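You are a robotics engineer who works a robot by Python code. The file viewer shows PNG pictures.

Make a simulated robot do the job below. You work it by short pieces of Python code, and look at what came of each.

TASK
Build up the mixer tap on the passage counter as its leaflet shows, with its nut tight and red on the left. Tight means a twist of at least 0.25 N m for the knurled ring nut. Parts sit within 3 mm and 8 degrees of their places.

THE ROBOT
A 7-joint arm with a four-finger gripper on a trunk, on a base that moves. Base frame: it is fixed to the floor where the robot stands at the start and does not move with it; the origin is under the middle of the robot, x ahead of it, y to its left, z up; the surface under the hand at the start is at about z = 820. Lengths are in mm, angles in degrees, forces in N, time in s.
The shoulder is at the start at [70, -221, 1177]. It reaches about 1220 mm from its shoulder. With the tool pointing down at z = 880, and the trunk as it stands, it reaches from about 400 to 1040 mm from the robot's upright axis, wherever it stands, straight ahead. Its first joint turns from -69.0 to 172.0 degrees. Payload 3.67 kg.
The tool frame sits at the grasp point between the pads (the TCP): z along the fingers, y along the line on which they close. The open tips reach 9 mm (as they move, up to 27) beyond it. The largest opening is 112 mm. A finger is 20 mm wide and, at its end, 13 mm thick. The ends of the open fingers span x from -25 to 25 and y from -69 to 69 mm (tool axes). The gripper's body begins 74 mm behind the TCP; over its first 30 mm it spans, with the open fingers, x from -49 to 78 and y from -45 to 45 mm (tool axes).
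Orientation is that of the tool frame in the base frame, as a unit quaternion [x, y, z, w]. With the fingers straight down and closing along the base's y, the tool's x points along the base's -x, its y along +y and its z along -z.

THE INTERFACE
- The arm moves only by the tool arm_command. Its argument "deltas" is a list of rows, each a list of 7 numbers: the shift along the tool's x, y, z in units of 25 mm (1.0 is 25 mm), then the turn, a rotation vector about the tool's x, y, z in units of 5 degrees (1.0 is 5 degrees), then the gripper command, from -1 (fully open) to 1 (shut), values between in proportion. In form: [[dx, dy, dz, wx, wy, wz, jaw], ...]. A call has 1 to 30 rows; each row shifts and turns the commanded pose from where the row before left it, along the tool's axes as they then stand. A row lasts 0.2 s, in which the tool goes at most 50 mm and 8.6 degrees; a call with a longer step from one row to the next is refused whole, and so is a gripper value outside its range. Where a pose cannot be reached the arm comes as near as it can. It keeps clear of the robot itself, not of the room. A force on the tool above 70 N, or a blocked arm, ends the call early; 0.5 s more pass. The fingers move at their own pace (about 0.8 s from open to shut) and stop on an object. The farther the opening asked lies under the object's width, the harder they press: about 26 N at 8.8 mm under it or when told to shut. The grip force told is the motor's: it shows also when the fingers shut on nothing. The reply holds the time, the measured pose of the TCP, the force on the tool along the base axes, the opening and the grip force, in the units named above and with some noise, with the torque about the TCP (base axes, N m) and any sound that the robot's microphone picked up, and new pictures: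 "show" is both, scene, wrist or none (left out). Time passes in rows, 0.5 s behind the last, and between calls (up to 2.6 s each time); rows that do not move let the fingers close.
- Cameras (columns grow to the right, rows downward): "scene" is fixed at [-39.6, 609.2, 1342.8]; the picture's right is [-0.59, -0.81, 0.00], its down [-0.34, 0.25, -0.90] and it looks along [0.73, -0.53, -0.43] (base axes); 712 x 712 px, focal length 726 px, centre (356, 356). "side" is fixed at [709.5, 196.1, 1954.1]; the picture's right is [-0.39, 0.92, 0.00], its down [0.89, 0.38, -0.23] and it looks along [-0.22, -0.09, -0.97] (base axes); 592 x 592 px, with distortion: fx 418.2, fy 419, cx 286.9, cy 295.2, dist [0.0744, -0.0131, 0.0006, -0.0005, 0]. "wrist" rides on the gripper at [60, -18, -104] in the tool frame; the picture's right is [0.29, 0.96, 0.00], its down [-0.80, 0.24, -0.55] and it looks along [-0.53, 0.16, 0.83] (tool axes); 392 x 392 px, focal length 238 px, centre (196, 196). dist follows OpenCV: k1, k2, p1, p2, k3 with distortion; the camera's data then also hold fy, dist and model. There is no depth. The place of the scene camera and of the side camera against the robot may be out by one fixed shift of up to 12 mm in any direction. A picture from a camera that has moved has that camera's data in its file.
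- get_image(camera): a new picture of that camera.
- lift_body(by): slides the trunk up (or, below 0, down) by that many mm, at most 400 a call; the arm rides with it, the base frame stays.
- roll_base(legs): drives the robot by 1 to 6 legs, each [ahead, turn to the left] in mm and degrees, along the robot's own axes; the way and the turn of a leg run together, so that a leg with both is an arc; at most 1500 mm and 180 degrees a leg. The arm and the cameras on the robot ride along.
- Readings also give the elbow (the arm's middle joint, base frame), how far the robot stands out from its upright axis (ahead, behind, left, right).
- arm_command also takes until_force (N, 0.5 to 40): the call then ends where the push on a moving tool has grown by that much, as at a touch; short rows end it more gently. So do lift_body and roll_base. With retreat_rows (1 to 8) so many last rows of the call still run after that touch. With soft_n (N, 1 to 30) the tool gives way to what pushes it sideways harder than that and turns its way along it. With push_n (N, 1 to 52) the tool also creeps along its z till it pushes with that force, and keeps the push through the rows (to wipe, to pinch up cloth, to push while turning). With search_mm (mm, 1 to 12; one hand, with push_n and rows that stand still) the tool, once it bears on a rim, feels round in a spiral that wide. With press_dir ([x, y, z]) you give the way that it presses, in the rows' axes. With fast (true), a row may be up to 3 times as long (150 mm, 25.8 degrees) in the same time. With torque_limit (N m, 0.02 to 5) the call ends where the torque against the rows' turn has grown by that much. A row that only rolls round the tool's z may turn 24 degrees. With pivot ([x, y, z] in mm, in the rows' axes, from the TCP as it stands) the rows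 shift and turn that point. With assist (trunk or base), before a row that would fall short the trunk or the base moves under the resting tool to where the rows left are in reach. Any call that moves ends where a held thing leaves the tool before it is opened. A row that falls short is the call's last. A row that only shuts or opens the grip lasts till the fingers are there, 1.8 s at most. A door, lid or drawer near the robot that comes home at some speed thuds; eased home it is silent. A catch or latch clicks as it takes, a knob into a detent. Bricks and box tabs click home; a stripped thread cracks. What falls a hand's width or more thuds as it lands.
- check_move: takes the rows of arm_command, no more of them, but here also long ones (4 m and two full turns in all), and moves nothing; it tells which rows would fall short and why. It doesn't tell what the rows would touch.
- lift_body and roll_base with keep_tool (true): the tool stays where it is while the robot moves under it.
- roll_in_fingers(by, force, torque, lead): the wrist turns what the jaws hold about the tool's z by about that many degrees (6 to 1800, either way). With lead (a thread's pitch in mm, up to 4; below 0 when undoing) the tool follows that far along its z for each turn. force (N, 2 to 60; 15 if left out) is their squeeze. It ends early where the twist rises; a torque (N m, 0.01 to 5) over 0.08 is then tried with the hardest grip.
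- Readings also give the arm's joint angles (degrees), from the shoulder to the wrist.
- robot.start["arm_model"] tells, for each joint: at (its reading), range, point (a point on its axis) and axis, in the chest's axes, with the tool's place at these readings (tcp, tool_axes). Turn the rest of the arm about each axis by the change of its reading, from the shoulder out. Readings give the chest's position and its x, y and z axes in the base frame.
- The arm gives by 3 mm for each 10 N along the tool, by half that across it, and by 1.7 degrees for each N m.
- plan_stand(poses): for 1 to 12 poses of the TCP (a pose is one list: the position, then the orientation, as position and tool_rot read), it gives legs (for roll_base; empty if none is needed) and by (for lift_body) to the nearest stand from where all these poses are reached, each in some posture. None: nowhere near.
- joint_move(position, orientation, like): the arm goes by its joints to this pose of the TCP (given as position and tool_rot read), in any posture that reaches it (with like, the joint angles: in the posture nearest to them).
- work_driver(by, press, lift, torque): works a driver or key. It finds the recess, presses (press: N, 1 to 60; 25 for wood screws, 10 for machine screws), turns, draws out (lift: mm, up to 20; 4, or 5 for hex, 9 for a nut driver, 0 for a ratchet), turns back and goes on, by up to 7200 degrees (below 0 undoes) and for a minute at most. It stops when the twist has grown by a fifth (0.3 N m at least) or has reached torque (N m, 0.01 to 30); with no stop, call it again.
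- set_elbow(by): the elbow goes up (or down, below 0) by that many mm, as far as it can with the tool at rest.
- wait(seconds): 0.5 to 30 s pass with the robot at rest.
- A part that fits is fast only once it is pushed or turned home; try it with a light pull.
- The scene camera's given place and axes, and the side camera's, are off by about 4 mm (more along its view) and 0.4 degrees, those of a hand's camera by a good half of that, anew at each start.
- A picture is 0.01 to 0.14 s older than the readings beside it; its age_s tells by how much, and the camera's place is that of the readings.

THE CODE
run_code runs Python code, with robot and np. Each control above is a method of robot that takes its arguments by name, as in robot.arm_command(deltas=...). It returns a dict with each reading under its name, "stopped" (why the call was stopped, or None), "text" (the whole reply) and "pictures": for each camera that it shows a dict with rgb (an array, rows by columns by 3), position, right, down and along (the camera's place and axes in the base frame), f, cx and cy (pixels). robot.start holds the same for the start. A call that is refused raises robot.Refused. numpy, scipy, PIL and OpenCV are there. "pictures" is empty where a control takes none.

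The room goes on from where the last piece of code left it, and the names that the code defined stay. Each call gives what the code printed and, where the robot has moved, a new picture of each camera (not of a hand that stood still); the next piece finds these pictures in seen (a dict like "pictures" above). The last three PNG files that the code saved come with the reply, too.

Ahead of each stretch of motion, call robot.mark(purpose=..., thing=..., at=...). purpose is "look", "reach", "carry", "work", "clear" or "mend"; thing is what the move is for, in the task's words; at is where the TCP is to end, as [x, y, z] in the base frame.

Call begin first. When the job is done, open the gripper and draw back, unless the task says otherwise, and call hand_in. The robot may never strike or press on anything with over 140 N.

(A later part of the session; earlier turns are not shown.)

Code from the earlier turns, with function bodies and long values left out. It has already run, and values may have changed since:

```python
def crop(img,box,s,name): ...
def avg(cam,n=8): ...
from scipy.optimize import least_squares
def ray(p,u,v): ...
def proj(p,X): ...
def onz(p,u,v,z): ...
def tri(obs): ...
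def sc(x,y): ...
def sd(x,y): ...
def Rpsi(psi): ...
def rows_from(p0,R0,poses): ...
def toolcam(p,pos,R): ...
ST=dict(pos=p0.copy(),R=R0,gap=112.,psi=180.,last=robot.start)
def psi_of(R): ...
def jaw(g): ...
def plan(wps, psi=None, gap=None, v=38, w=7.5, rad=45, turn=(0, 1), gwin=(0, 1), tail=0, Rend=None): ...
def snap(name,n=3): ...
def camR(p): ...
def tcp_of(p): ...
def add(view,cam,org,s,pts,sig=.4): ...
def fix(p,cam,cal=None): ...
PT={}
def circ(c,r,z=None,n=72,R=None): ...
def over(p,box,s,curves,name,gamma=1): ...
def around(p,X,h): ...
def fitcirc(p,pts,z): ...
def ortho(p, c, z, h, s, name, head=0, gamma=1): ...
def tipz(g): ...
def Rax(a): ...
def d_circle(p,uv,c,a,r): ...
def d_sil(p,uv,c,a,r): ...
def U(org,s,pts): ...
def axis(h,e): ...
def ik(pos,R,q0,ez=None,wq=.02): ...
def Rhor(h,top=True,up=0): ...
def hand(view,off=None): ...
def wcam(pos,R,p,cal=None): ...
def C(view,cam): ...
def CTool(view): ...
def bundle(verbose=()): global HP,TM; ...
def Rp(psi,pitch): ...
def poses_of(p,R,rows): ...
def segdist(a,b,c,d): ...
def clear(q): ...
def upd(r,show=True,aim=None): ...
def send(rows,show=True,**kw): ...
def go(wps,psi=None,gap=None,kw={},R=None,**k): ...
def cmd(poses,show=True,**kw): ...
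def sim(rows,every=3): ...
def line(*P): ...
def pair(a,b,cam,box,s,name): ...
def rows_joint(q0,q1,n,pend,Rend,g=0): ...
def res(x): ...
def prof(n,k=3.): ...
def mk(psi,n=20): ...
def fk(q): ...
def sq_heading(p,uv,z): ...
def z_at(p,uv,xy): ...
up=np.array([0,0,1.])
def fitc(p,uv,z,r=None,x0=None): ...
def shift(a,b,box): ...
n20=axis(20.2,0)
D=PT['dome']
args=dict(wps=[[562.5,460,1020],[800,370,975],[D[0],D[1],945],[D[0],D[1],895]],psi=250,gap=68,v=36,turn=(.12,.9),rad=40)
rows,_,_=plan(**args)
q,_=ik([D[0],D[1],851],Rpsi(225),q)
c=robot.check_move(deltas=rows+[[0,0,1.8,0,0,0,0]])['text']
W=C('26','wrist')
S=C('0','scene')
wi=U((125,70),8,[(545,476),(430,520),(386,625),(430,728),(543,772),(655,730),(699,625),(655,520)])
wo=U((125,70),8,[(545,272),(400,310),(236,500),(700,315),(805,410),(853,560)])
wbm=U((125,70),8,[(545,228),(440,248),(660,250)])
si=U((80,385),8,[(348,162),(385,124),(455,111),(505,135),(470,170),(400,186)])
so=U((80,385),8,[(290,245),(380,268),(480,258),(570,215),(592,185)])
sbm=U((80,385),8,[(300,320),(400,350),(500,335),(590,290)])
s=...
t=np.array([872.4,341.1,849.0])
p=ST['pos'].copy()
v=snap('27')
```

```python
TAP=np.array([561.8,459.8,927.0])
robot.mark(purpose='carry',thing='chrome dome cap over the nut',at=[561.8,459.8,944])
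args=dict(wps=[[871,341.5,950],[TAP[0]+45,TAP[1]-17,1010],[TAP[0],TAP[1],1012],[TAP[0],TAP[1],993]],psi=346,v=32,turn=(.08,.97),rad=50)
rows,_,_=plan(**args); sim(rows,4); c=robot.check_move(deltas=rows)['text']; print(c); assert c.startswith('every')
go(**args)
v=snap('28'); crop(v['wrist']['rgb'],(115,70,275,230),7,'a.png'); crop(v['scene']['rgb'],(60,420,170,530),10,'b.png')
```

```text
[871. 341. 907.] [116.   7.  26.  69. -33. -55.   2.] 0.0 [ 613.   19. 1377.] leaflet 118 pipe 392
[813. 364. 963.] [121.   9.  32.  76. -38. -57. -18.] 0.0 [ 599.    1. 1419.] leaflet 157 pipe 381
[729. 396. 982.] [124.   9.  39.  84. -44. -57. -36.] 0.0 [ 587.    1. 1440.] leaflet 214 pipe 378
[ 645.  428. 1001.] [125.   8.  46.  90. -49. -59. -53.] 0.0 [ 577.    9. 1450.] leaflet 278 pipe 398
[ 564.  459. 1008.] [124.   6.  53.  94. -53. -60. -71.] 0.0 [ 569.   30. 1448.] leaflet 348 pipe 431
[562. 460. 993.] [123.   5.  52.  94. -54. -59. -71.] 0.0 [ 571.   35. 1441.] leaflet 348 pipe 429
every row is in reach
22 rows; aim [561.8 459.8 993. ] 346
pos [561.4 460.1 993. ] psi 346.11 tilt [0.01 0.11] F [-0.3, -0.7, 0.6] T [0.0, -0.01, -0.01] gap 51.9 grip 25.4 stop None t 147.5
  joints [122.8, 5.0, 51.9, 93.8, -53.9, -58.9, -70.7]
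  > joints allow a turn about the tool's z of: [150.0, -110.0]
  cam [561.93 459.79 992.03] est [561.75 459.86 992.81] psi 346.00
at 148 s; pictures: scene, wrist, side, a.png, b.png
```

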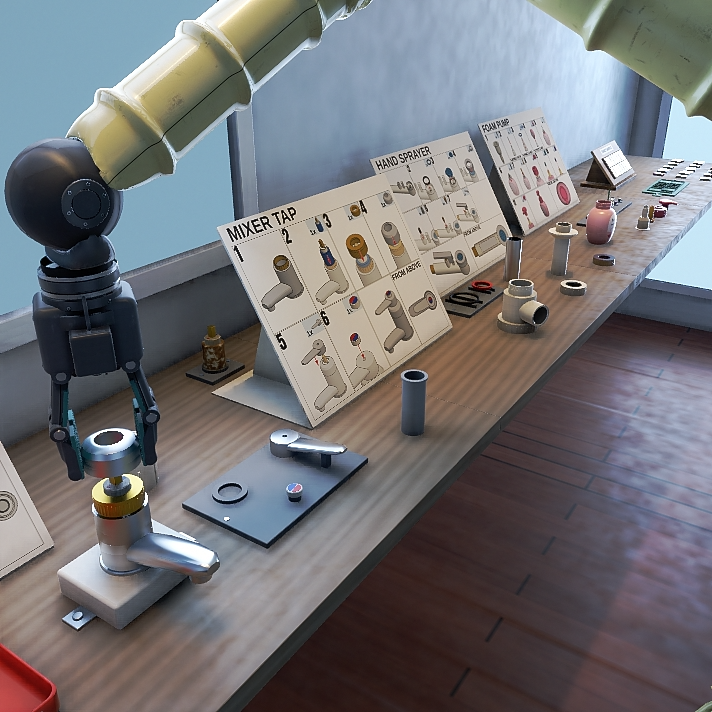

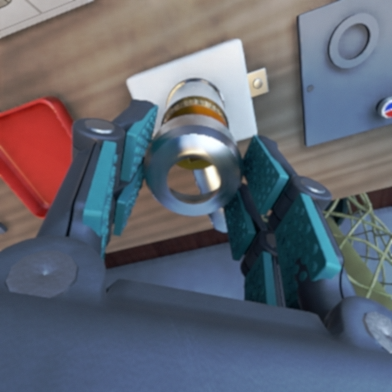

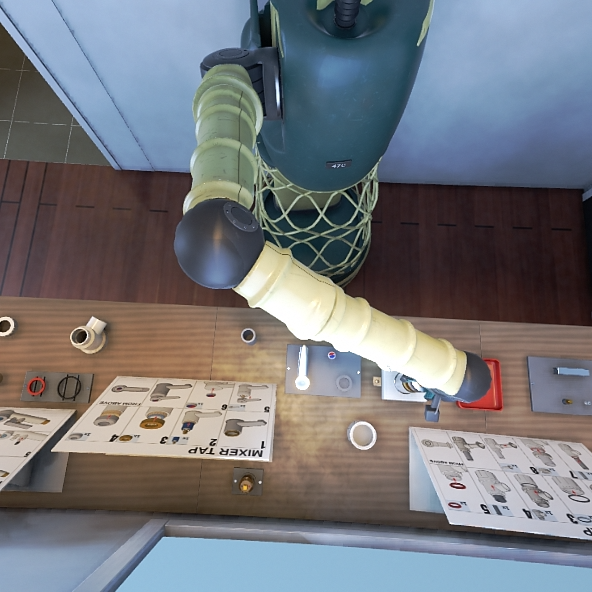

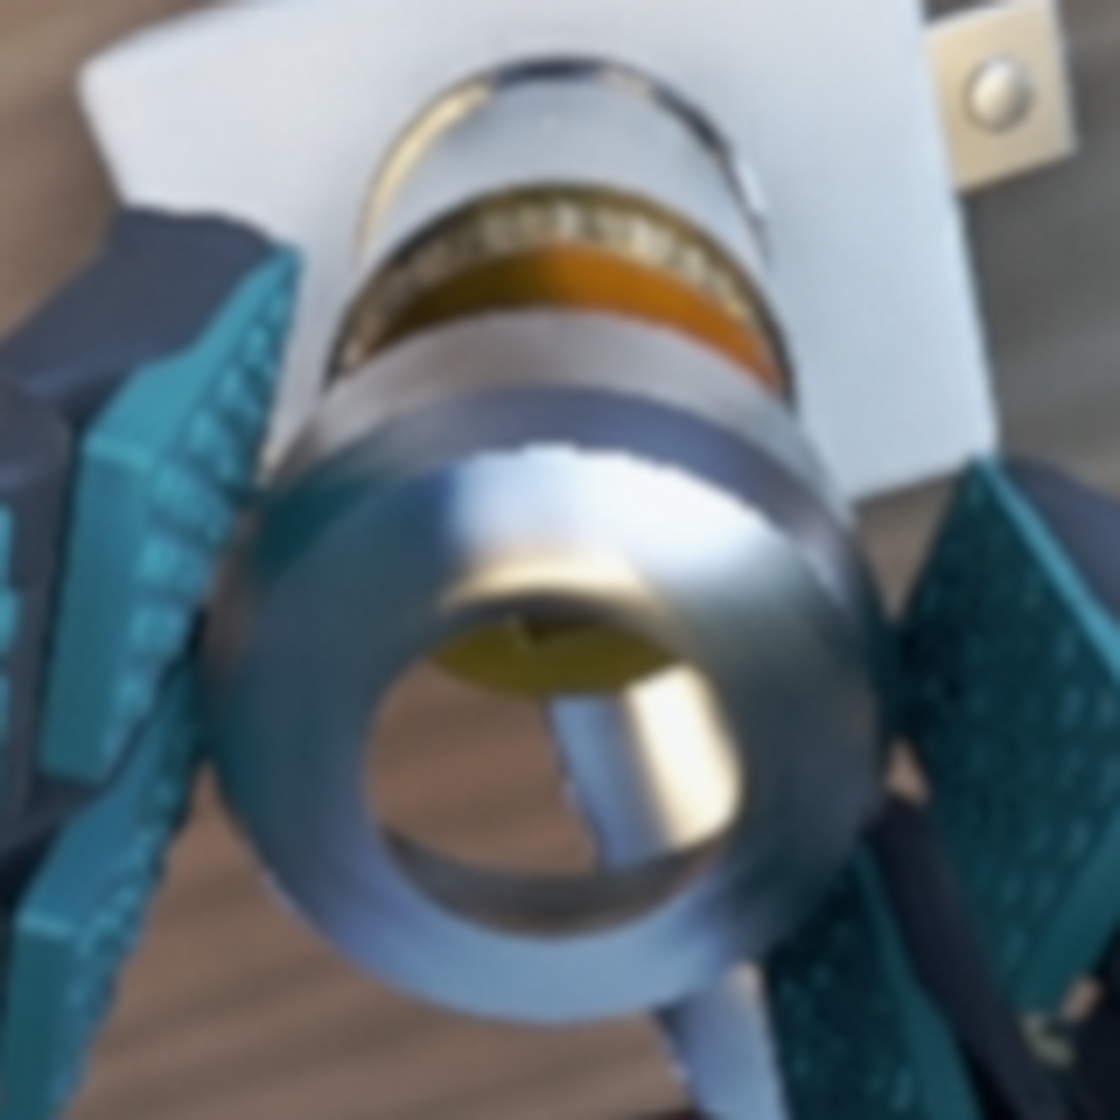

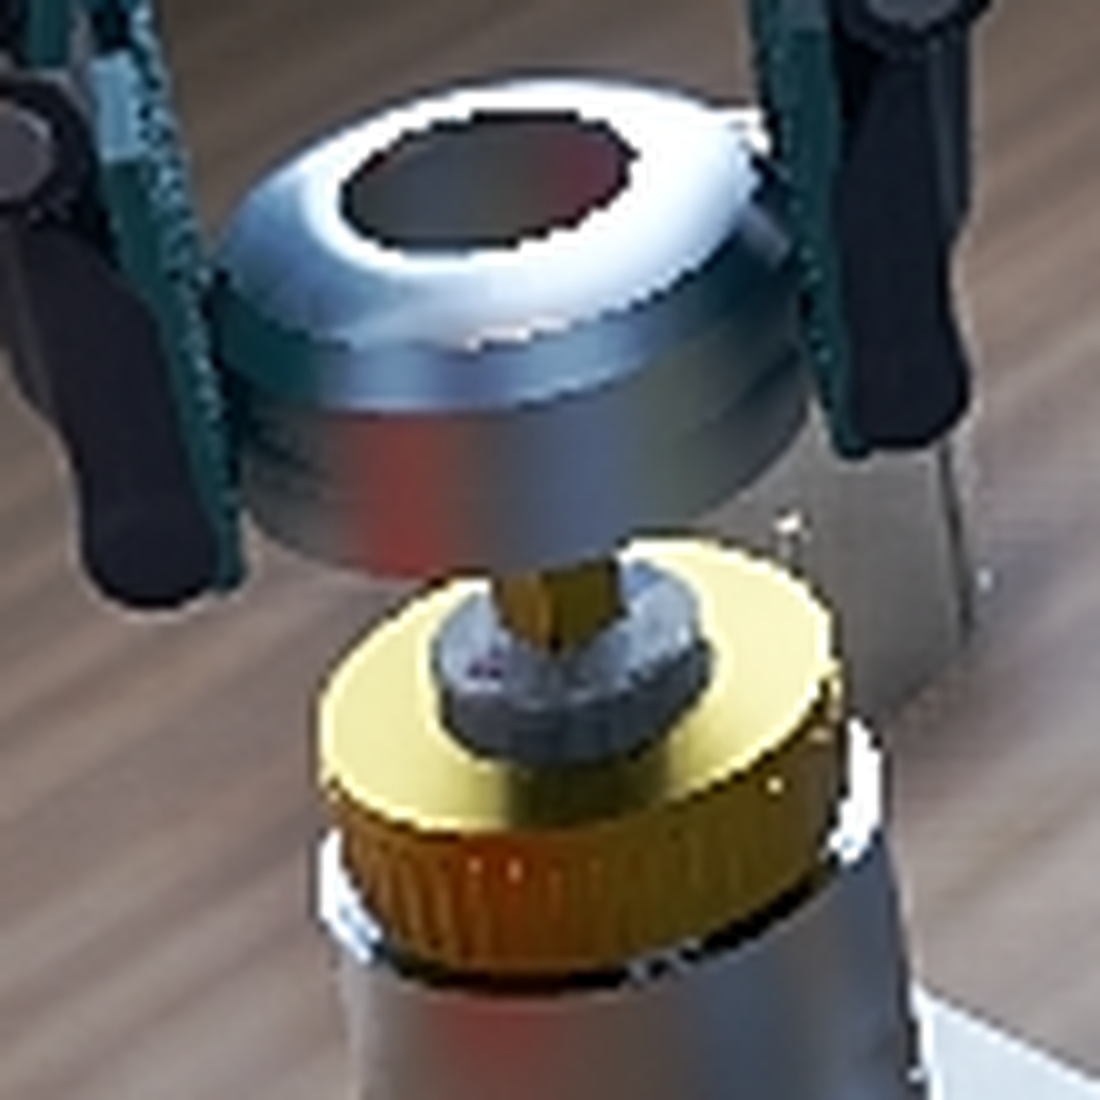

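```python
add('28','wrist',(115,70),7,dict(bolt1=(999,94)),.4)
add('28','wrist',(0,0),1,dict(c1=(297,14.5),scr=(310,88)),.7)
add('28','scene',(60,420),10,{('tip',-2,-1):(244,584),('tip',-2,1):(840,460)},.5)
bundle()
W=C('28','wrist');S=C('28','scene'); hp,hR=hand('28'); print('hand',hp,ST['pos'])
wi=U((115,80),7,[(552,545),(420,593),(367,710),(420,822),(552,870),(685,822),(738,710),(685,593)]); wbm=U((115,70),7,[(555,307),(440,328),(340,388),(670,328),(780,405)]); wo=U((115,70),7,[(555,380),(420,405),(690,408),(790,470)])
si=U((60,420),10,[(338,200),(395,140),(530,110),(636,155),(575,225),(440,256)]); so=U((60,420),10,[(250,372),(340,410),(480,412),(620,378),(730,320)]); sbm=U((60,420),10,[(275,545),(370,578),(700,515),(780,455),(808,410)])
s=least_squares(lambda x:[*[d_circle(W,u,x[:3],up,x[3]) for u in wi],*[d_circle(W,u,x[:3]-up*x[6],up,x[4]) for u in wo],*[d_circle(S,u,x[:3],up,x[3]) for u in si],*[d_circle(S,u,x[:3]-up*x[6],up,x[4]) for u in so],*[d_circle(S,u,x[:3]-up*x[5],up,x[4]) for u in sbm],*[d_circle(W,u,x[:3]-up*x[5],up,x[4]) for u in wbm]],[562,460,991,13,26,25,8]); print('cap',s.x,np.std(s.fun),'in tool',hR.inv().apply(s.x[:3]-hp)); dm=s.x
wn=U((115,70),7,[(560,246),(450,272),(385,330),(670,275),(745,340),(440,660),(555,697),(670,668)]); sn=U((60,420),10,[(320,730),(370,635),(680,538),(790,570),(835,650),(790,735),(660,805),(500,835),(370,803)])
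s=least_squares(lambda x:[*[d_circle(W,u,x[:3],up,x[3]) for u in wn],*[d_circle(S,u,x[:3],up,x[4]) for u in sn]],[562,460,934,23.5,24]); print('nut',s.x,np.std(s.fun)); nt=s.x
print('shoulder by wrist',fitc(W,U((115,70),7,[(563,179),(450,202),(370,265),(328,380),(680,210),(760,290),(795,400)]),917.4,None,TAP))
```

```text
rms 0.72 {'scene': array([ 0.1 , -4.63, -1.03, -0.29, -0.5 ,  0.16]), 'side': array([-8.72, -7.75, -7.21, -0.53,  0.19,  0.07]), 'wrist': array([0.84, 1.09, 4.88, 0.03, 0.02, 0.2 ])}
hand [  5.36  24.54   0.55  45.14  25.63  13.36  48.87  25.97  28.45 -79.84  24.52  55.13]
{'0': array([ 0.24, -0.11, -0.63]), '1': array([0.32, 0.39, 0.31]), '11': array([ 1.17, -0.07, -0.61]), '12': array([0.33, 0.34, 0.38]), '18': array([-0.27,  0.02,  0.51]), '2': array([-0.1 , -1.01,  0.63]), '20': array([ 0.73, -1.05, -0.87]), '26': array([-0.28,  0.33, -0.46]), '28': array([-0.38,  0.02,  0.09]), '3': array([-0.67, -0.95, -0.25]), '5': array([-0.89,  0.92,  0.5 ]), '6': array([-0.29,  0.38,  0.01]), '9': array([0.21, 0.62, 0.17])}
big [(('0', 'wrist', ('top', 1, 1)), array([-2.7,  1.3])), (('1', 'wrist', ('top', 1, 1)), array([-3.3, -0.9])), (('1', 'wrist', ('top', -2, 1)), array([-3.2,  0.1])), (('1', 'wrist', ('kn', 1, 1)), array([ 0.8, -4.3])), (('2', 'wrist', ('top', -2, 1)), array([-3. ,  0.4])), (('20', 'wrist', 'c2'), array([ 2.7, -0.1]))]
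hand [561.55 459.81 992.12] [561.75 459.86 992.81]
cap [561.29 459.92 991.03  13.14  25.96  26.76   8.67] 0.2558981792789474 in tool [-0.28 -0.04  1.09]
nut [562.15 459.39 934.    22.77  23.81] 0.2124256611072405
shoulder by wrist [562.82 459.58  25.07]
at 148 s; pictures: none, as the robot has not moved
```

```python
p=ST['pos'].copy(); z0=p[2]; d=np.array([.85,-.5,0])
cmd([(p+d*min(1,h/10)-[0,0,h],346,0) for h in [2,6,11,16,21,25,28,29.5,31,32.5,35,38,41,43.5,45.5,47,48.5,50]],until_force=5); print('down',z0-ST['pos'][2])
v=snap('29'); crop(v['wrist']['rgb'],(115,70,275,230),7,'a.png'); crop(v['scene']['rgb'],(60,430,170,540),10,'b.png')
```

```text
pos [562.4 459.5 945. ] psi 346.11 tilt [ 0.09 -0.24] F [-1.3, -1.0, -1.6] T [-0.21, 0.02, 0.0] gap 51.9 grip 25.3 stop stopped in row 18: the force on the tool changed by as much as was asked; the commanded pose now lies on the row's line, as far along as the tool got t 151.8
  joints [119.9, 3.9, 50.0, 93.7, -56.1, -56.1, -69.5]
  > joints allow a turn about the tool's z of: [150.0, -110.0]
  > heard: snap
  > stopped in row 18: the force on the tool changed by as much as was asked; the commanded pose now lies on the row's line, as far along as the tool got
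  cam [563.81 459.63 945.52] est [563.11 459.56 945.26] psi 345.98
down 47.546985063076704
at 152 s; pictures: scene, wrist, side, a.png, b.png
```

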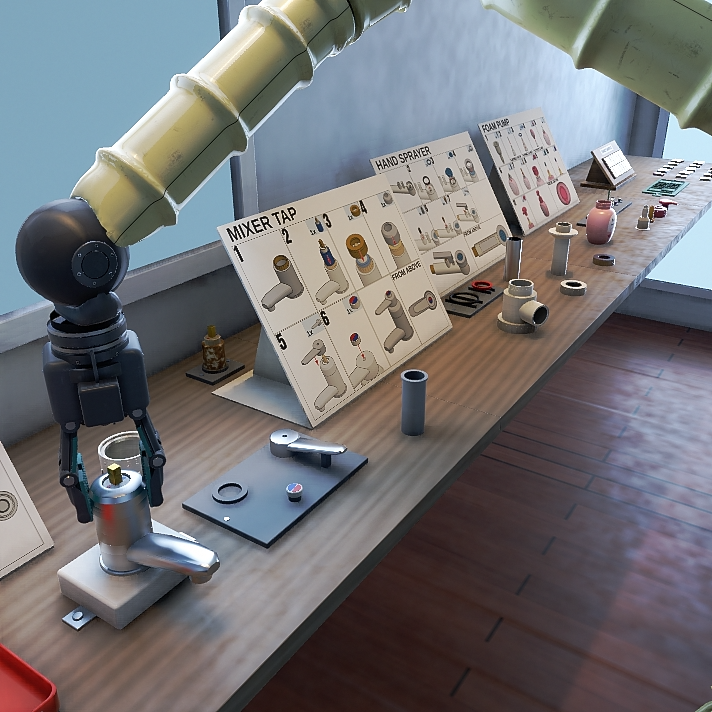

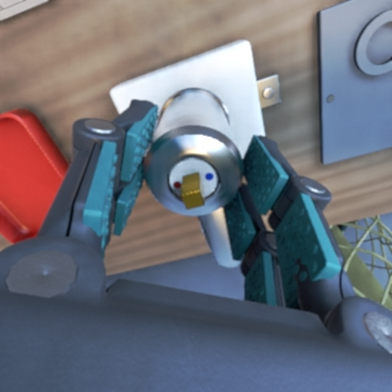

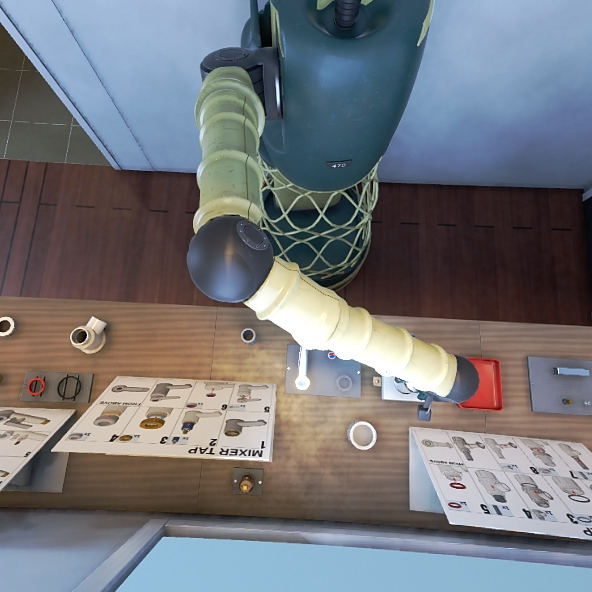

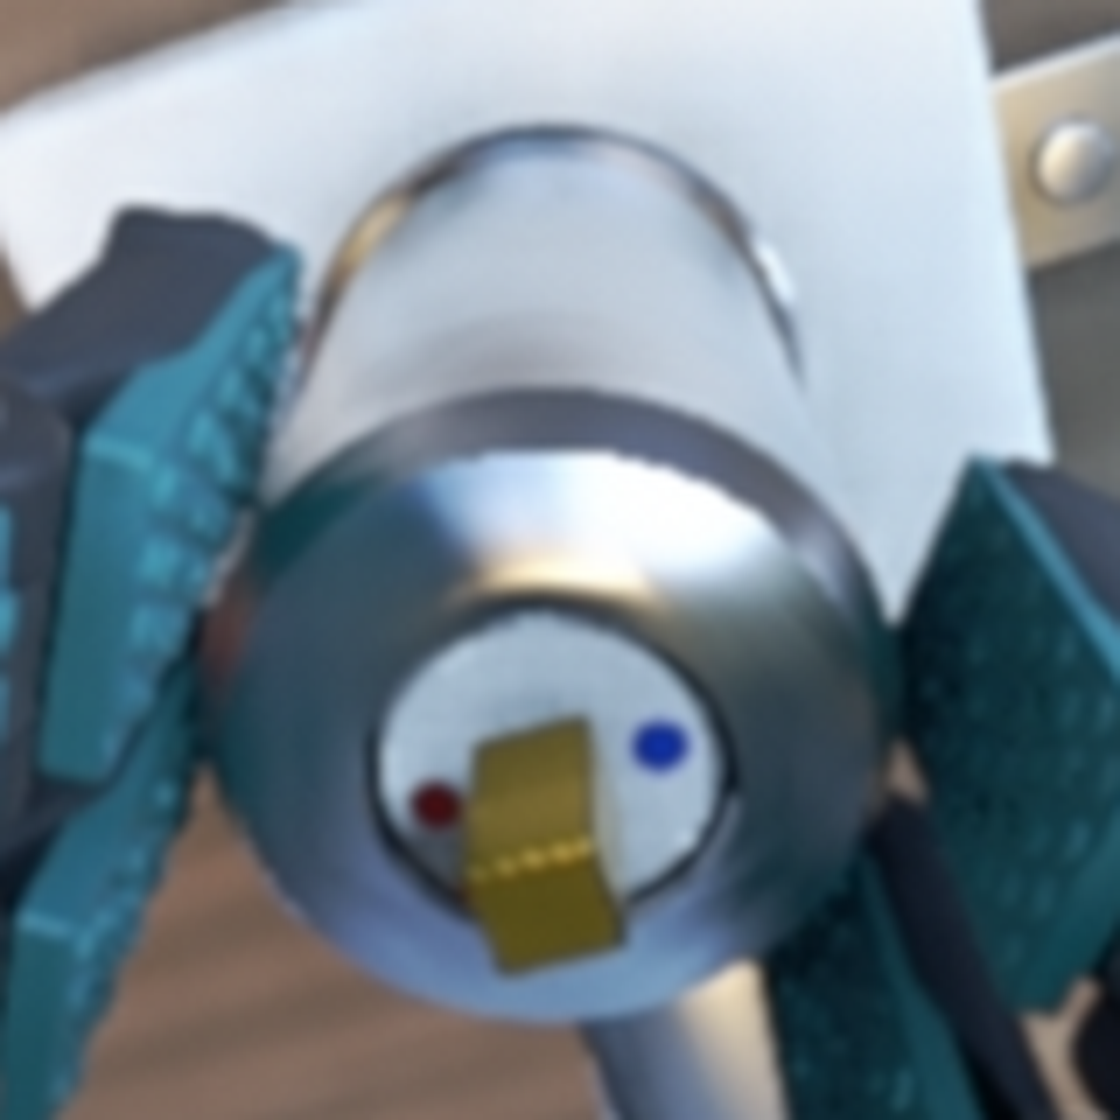

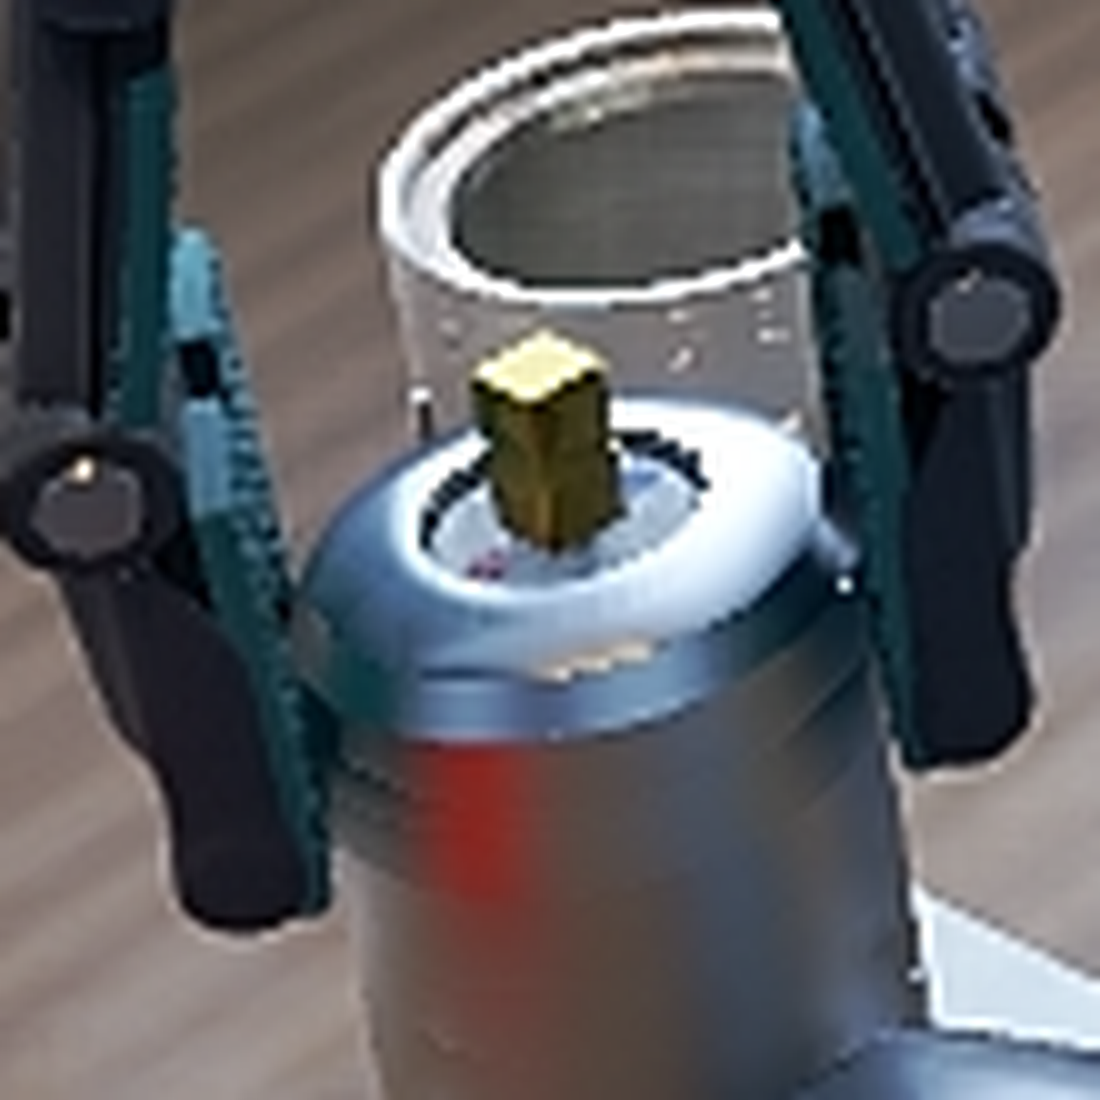

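```python
W=C('29','wrist'); print(sq_heading(W,U((115,70),7,[(466,872),(592,838),(628,943),(502,977)]),959.3))
a=onz(W,*U((115,70),7,[(437,805)])[0],941.5); b_=onz(W,*U((115,70),7,[(660,745)])[0],941.5); print((a+b_)/2,np.degrees(np.arctan2(*(a-b_)[1::-1])))
robot.mark(purpose='work',thing='chrome dome cap, pressed home and checked',at=[562.4,459.5,945])
Z=lambda mm,j=1:[0,0,mm/25,0,0,0,j]
send([Z(1.6),Z(1.6),Z(0),Z(0),Z(0)])
send([Z(-1.8),Z(-1.8),Z(0),Z(0),Z(0),Z(0)])
v=snap('30'); pair('29','30','scene',(75,450,165,535),8,'a.png')
```

```text
(array([563.29, 460.02]), np.float64(19.123996253498014), np.float64(8.376192433513522))
[562.77 460.02 941.5 ] 109.45455933842196
pos [562.4 459.5 945. ] psi 346.11 tilt [ 0.09 -0.24] F [-2.5, 1.6, 4.8] T [-0.07, 0.09, 0.0] gap 51.9 grip 25.4 stop None t 152.8
  joints [119.8, 3.9, 50.0, 93.6, -56.0, -56.1, -69.6]
  > mean force: [-0.78, 0.6, 4.43]
  > joints allow a turn about the tool's z of: [150.0, -110.0]
  cam [563.85 459.59 945.55] est [563.12 459.55 943.35] psi 345.97
pos [562.4 459.4 945. ] psi 346.11 tilt [ 0.09 -0.24] F [0.4, 4.4, -2.0] T [0.03, 0.0, -0.01] gap 51.9 grip 25.7 stop None t 154.1
  joints [119.9, 3.9, 50.0, 93.8, -56.1, -56.0, -69.5]
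  > mean force: [0.76, 3.65, -2.23]
  > joints allow a turn about the tool's z of: [150.0, -110.0]
  cam [563.9  459.55 945.52] est [563.13 459.53 946.27] psi 345.98
at 154 s; pictures: scene, wrist, side, a.png
```

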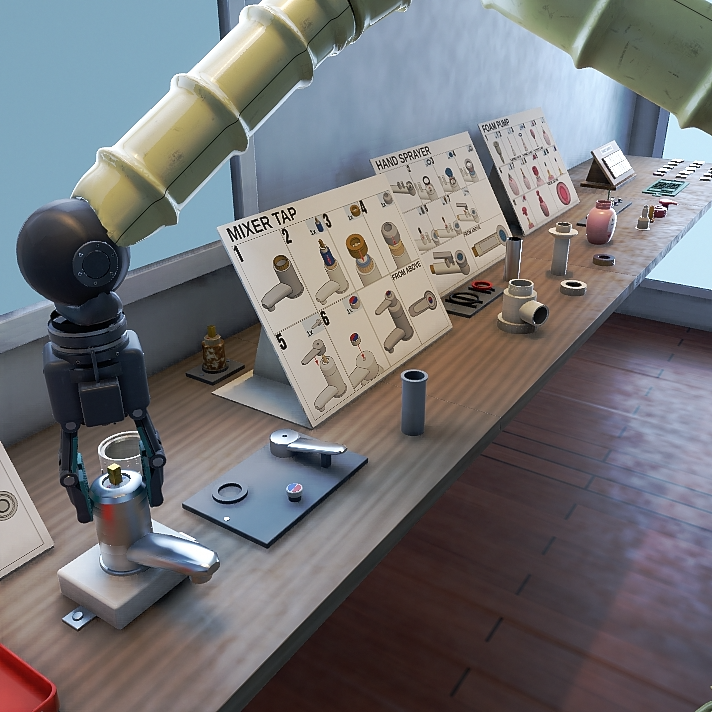

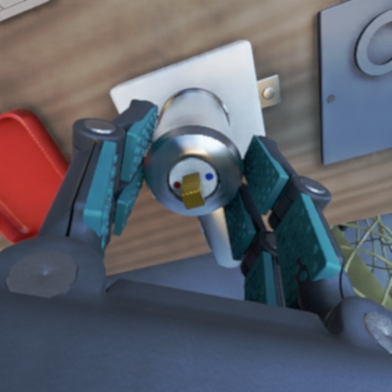

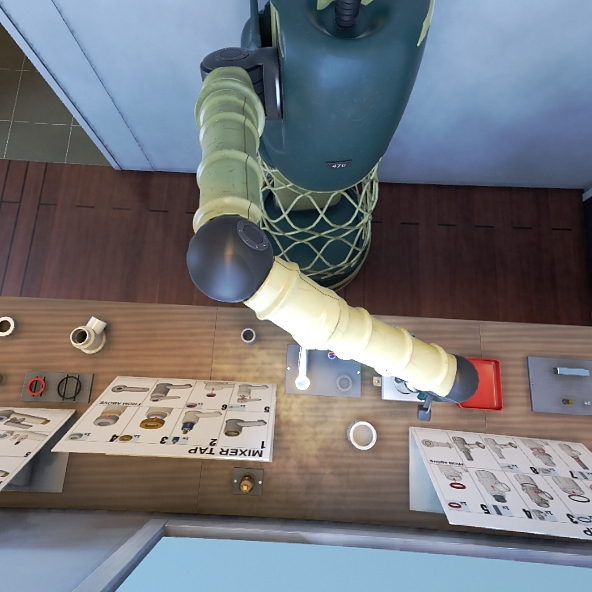

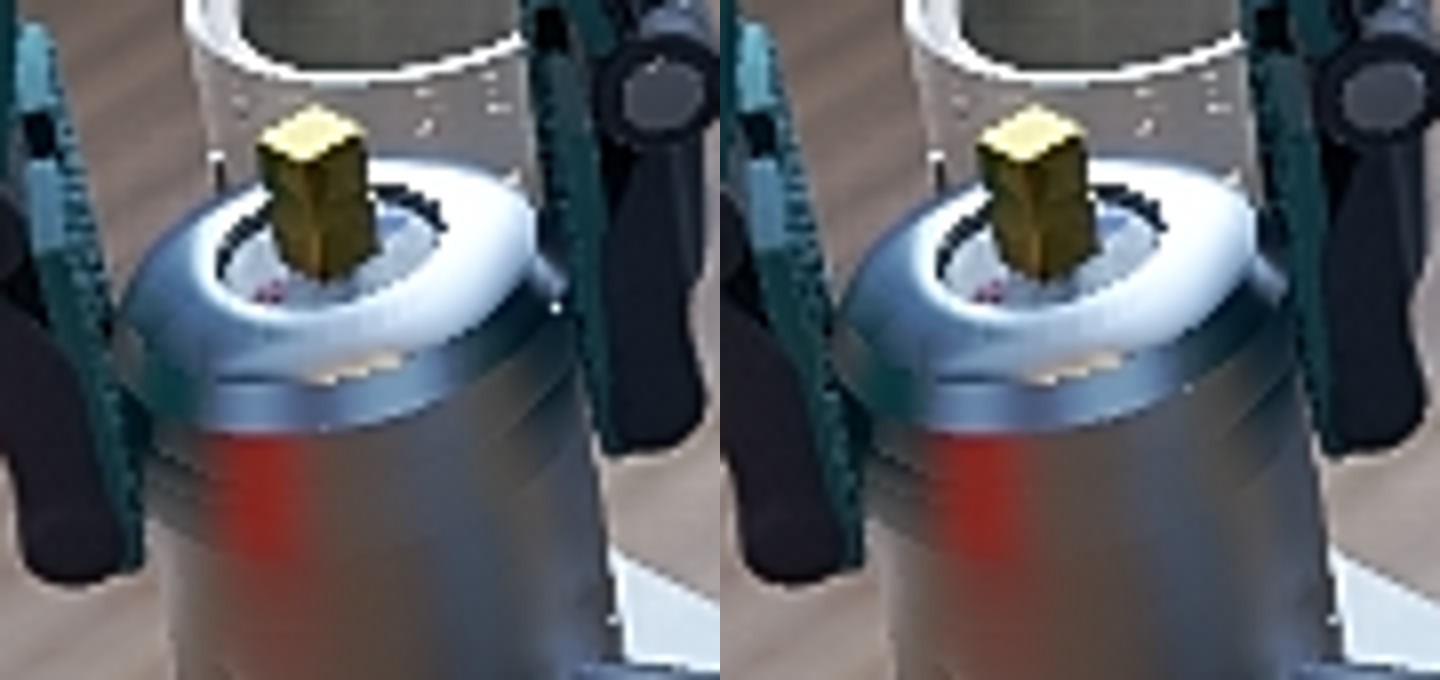

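```python
L=PT['lever']; print(L)
robot.mark(purpose='reach',thing='lever handle',at=[float(L[0]),float(L[1]),856])
p=ST['pos'].copy(); R=ST['R']
rows0=[Z(0,jaw(62)),Z(0,jaw(62))]; ST['gap']=62
rows1,psi,gap=plan([[p[0],p[1],1012],[L[0]-8,L[1]+20,965],[L[0],L[1],935],[L[0],L[1],897]],psi=380.2,gap=52,v=34,turn=(.15,.9),gwin=(.35,.8),rad=35)
rows=rows0+rows1; q=sim(rows,4); c=robot.check_move(deltas=rows+[Z(42)])['text']; print(c); assert c.startswith('every')
ST['psi']=psi; send(rows)
v=snap('31'); crop(v['wrist']['rgb'],(115,80,275,270),6,'a.png'); crop(v['scene']['rgb'],(240,360,360,480),9,'b.png')
ortho(C('6','wrist'),L-30*n20,853,60,9,'c.png',20.2)
```

```text
[667.02 216.61 851.12]
[563. 460. 969.] [121.   5.  51.  94. -55. -58. -70.] 0.0 [ 575.   43. 1429.] leaflet 341 pipe 425
[602. 369. 993.] [124.  15.  51. 102. -59. -59. -84.] 0.0 [ 601.  -54. 1444.] leaflet 252 pipe 337
[654. 248. 966.] [ 125.   29.   46.  110.  -66.  -59. -103.] 0.0 [ 627. -171. 1423.] leaflet 128 pipe 217
[667. 217. 897.] [ 120.   31.   43.  111.  -72.  -55. -108.] 0.0 [ 644. -182. 1387.] leaflet 81 pipe 181
every row is in reach
pos [667.6 217.  897.1] psi 380.39 tilt [0.09 0.13] F [-0.2, 0.9, -0.4] T [0.01, 0.01, 0.01] gap 51.9 grip 0.1 stop None t 158.9
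  joints [120.2, 30.6, 42.9, 110.6, -72.5, -54.3, -108.6]
  > joints allow a turn about the tool's z of: [330.0, -60.0]
  cam [666.65 217.4  896.63] est [667.06 216.85 896.95] psi 380.25
at 159 s; pictures: scene, wrist, side, a.png, b.png, c.png
```

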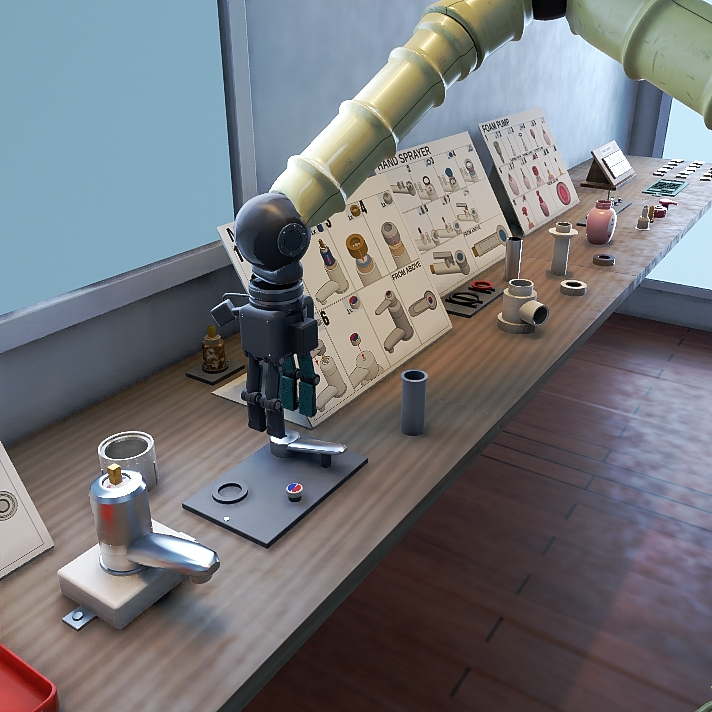

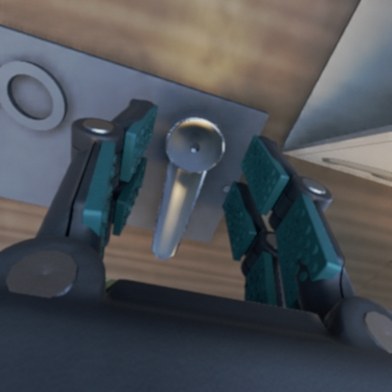

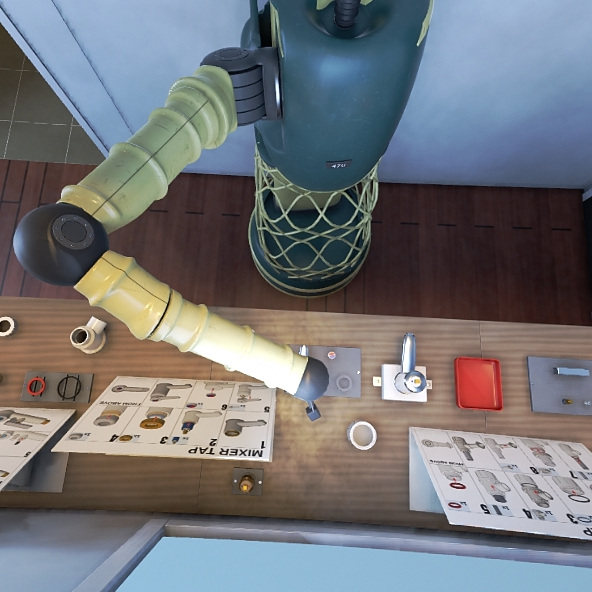

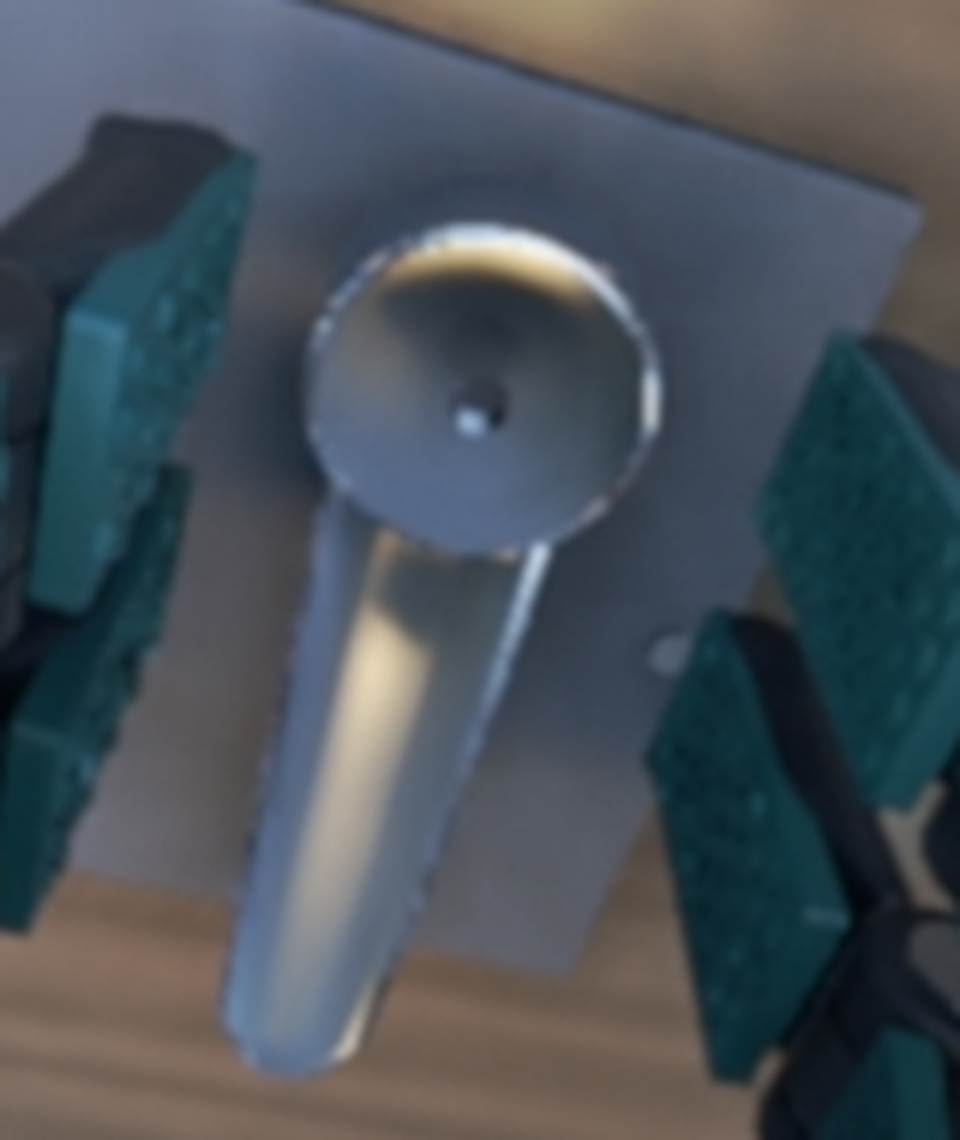

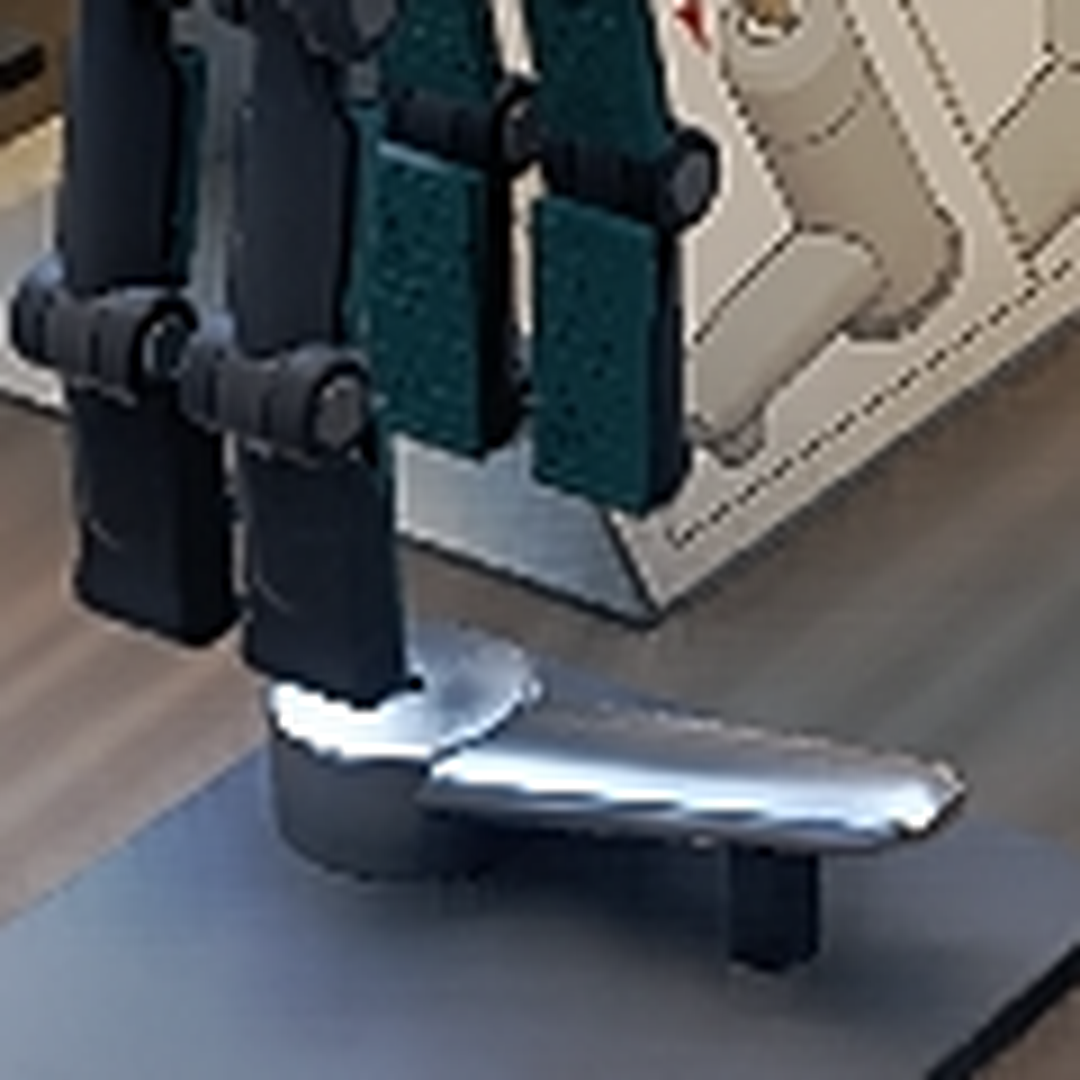

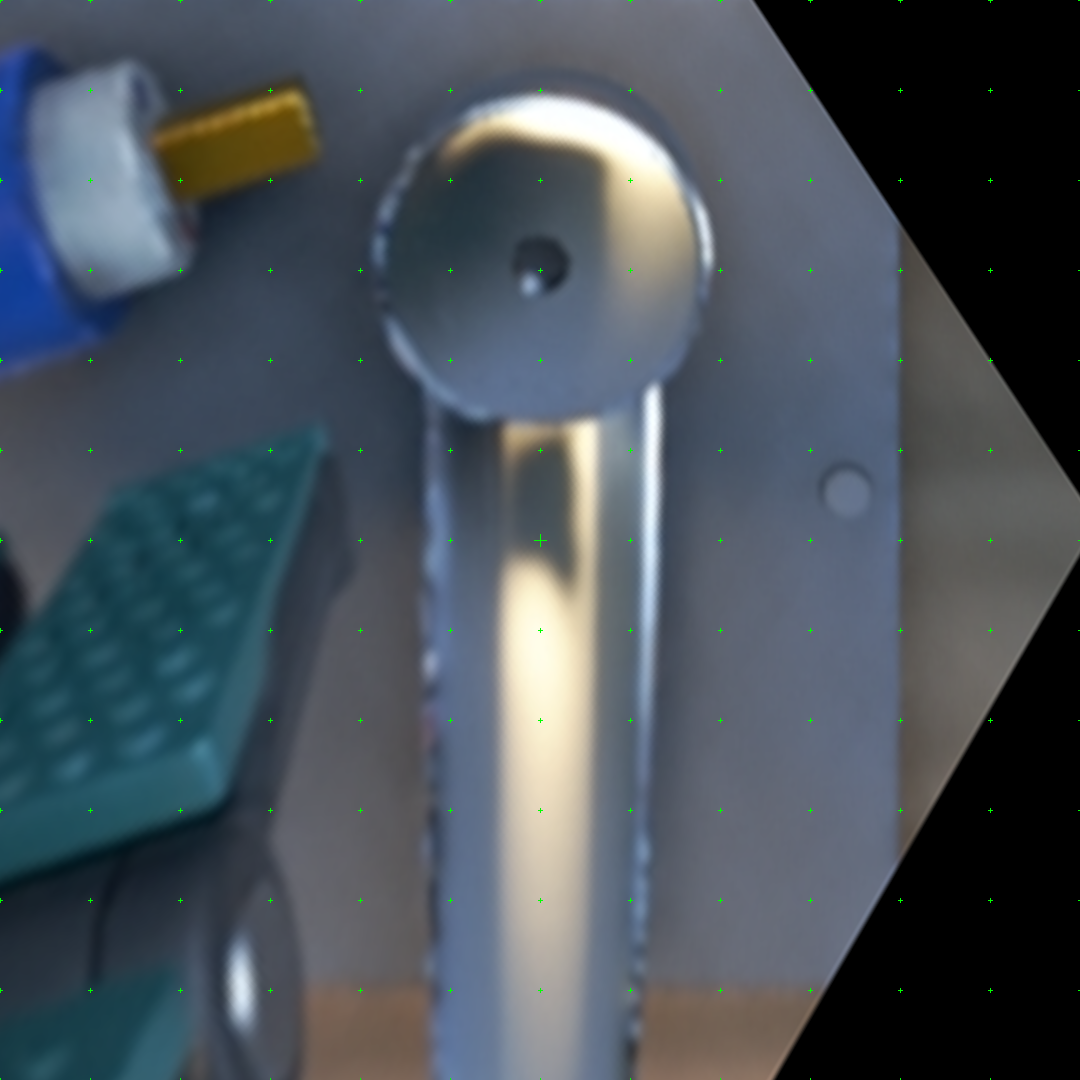

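```python
add('31','wrist',(115,80),6,dict(lever=(479,408),c4=(926,207),c3=(568,978)),.4)
add('31','scene',(240,360),9,{('tip',-2,1):(640,516),('tip',-1,1):(532,478),('tip',1,1):(476,458),('kn',-1,1):(693,178),('kn',-1,-1):(336,410)},.5)
bundle(('lever','btn','c4','c3'))
L=PT['lever']; hp,hR=hand('31'); print(hp,ST['pos']); assert np.linalg.norm(hp-ST['pos'])<2.5
ST['pos']=hp; t=np.array([L[0],L[1],L[2]+5.0]); p=hp.copy(); print(t)
cmd([(p+(t-p)*[min(1,2*s),min(1,2*s),s],380.2,52 if s<.5 else 46) for s in prof(7)]+[(t,380.2,46),(t,380.2,0),(t,380.2,0),(t,380.2,0)])
v=snap('32'); crop(v['wrist']['rgb'],(115,100,275,290),6,'a.png'); crop(v['scene']['rgb'],(240,380,360,490),9,'b.png')
```

```text
rms 0.72 {'scene': array([ 0.05, -4.87, -1.02, -0.32, -0.5 ,  0.16]), 'side': array([-8.85, -8.28, -7.32, -0.57,  0.19,  0.06]), 'wrist': array([ 0.91,  1.1 ,  4.91,  0.04, -0.01,  0.2 ])}
hand [  5.35  24.54   0.55  45.11  25.67  13.35  48.88  25.93  28.42 -79.8   24.52  55.27]
{'0': array([ 0.25, -0.06, -0.74]), '1': array([0.26, 0.42, 0.32]), '11': array([ 1.19, -0.07, -0.62]), '12': array([0.31, 0.39, 0.39]), '18': array([-0.26, -0.01,  0.34]), '2': array([-0.14, -0.99,  0.61]), '20': array([ 0.76, -1.03, -0.87]), '26': array([-0.28,  0.37, -0.57]), '28': array([-0.35,  0.04,  0.08]), '3': array([-0.7 , -0.92, -0.28]), '31': array([ 0.2 , -0.26,  0.38]), '5': array([-0.89,  0.92,  0.49]), '6': array([-0.44,  0.44,  0.03]), '9': array([0.21, 0.64, 0.15])}
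btn [571.18 260.68 843.78] [0.45 0.44 0.8 ]
c3 [588.9  140.72 828.67] [0.47 0.5  0.84]
c4 [709.67 184.76 828.54] [0.47 0.52 1.29]
lever [666.87 216.68 851.32] [0.37 0.37 0.79]
big [(('0', 'wrist', ('top', 1, 1)), array([-2.8,  1.2])), (('1', 'wrist', ('top', 1, 1)), array([-3.3, -0.9])), (('1', 'wrist', ('top', -2, 1)), array([-3.2,  0.1])), (('1', 'wrist', ('kn', 1, 1)), array([ 0.9, -4.4])), (('2', 'wrist', ('top', -2, 1)), array([-3. ,  0.4])), (('20', 'wrist', 'c2'), array([ 2.8, -0.1]))]
[666.85 217.13 897.01] [667.06 216.85 896.95]
[666.87 216.68 856.32]
pos [667.2 216.9 853.4] psi 380.39 tilt [-0.02  0.11] F [1.4, -0.2, 0.5] T [-0.03, -0.02, 0.0] gap 37.4 grip 25.4 stop None t 161.4
  joints [117.1, 29.4, 41.5, 109.7, -75.1, -51.5, -107.3]
  > mean force: [0.22, -0.14, 0.45]
  > joints allow a turn about the tool's z of: [350.0, -60.0]
  cam [668.05 216.24 855.14] est [667.17 216.64 855.5 ] psi 380.26
at 161 s; pictures: scene, wrist, side, a.png, b.png
```

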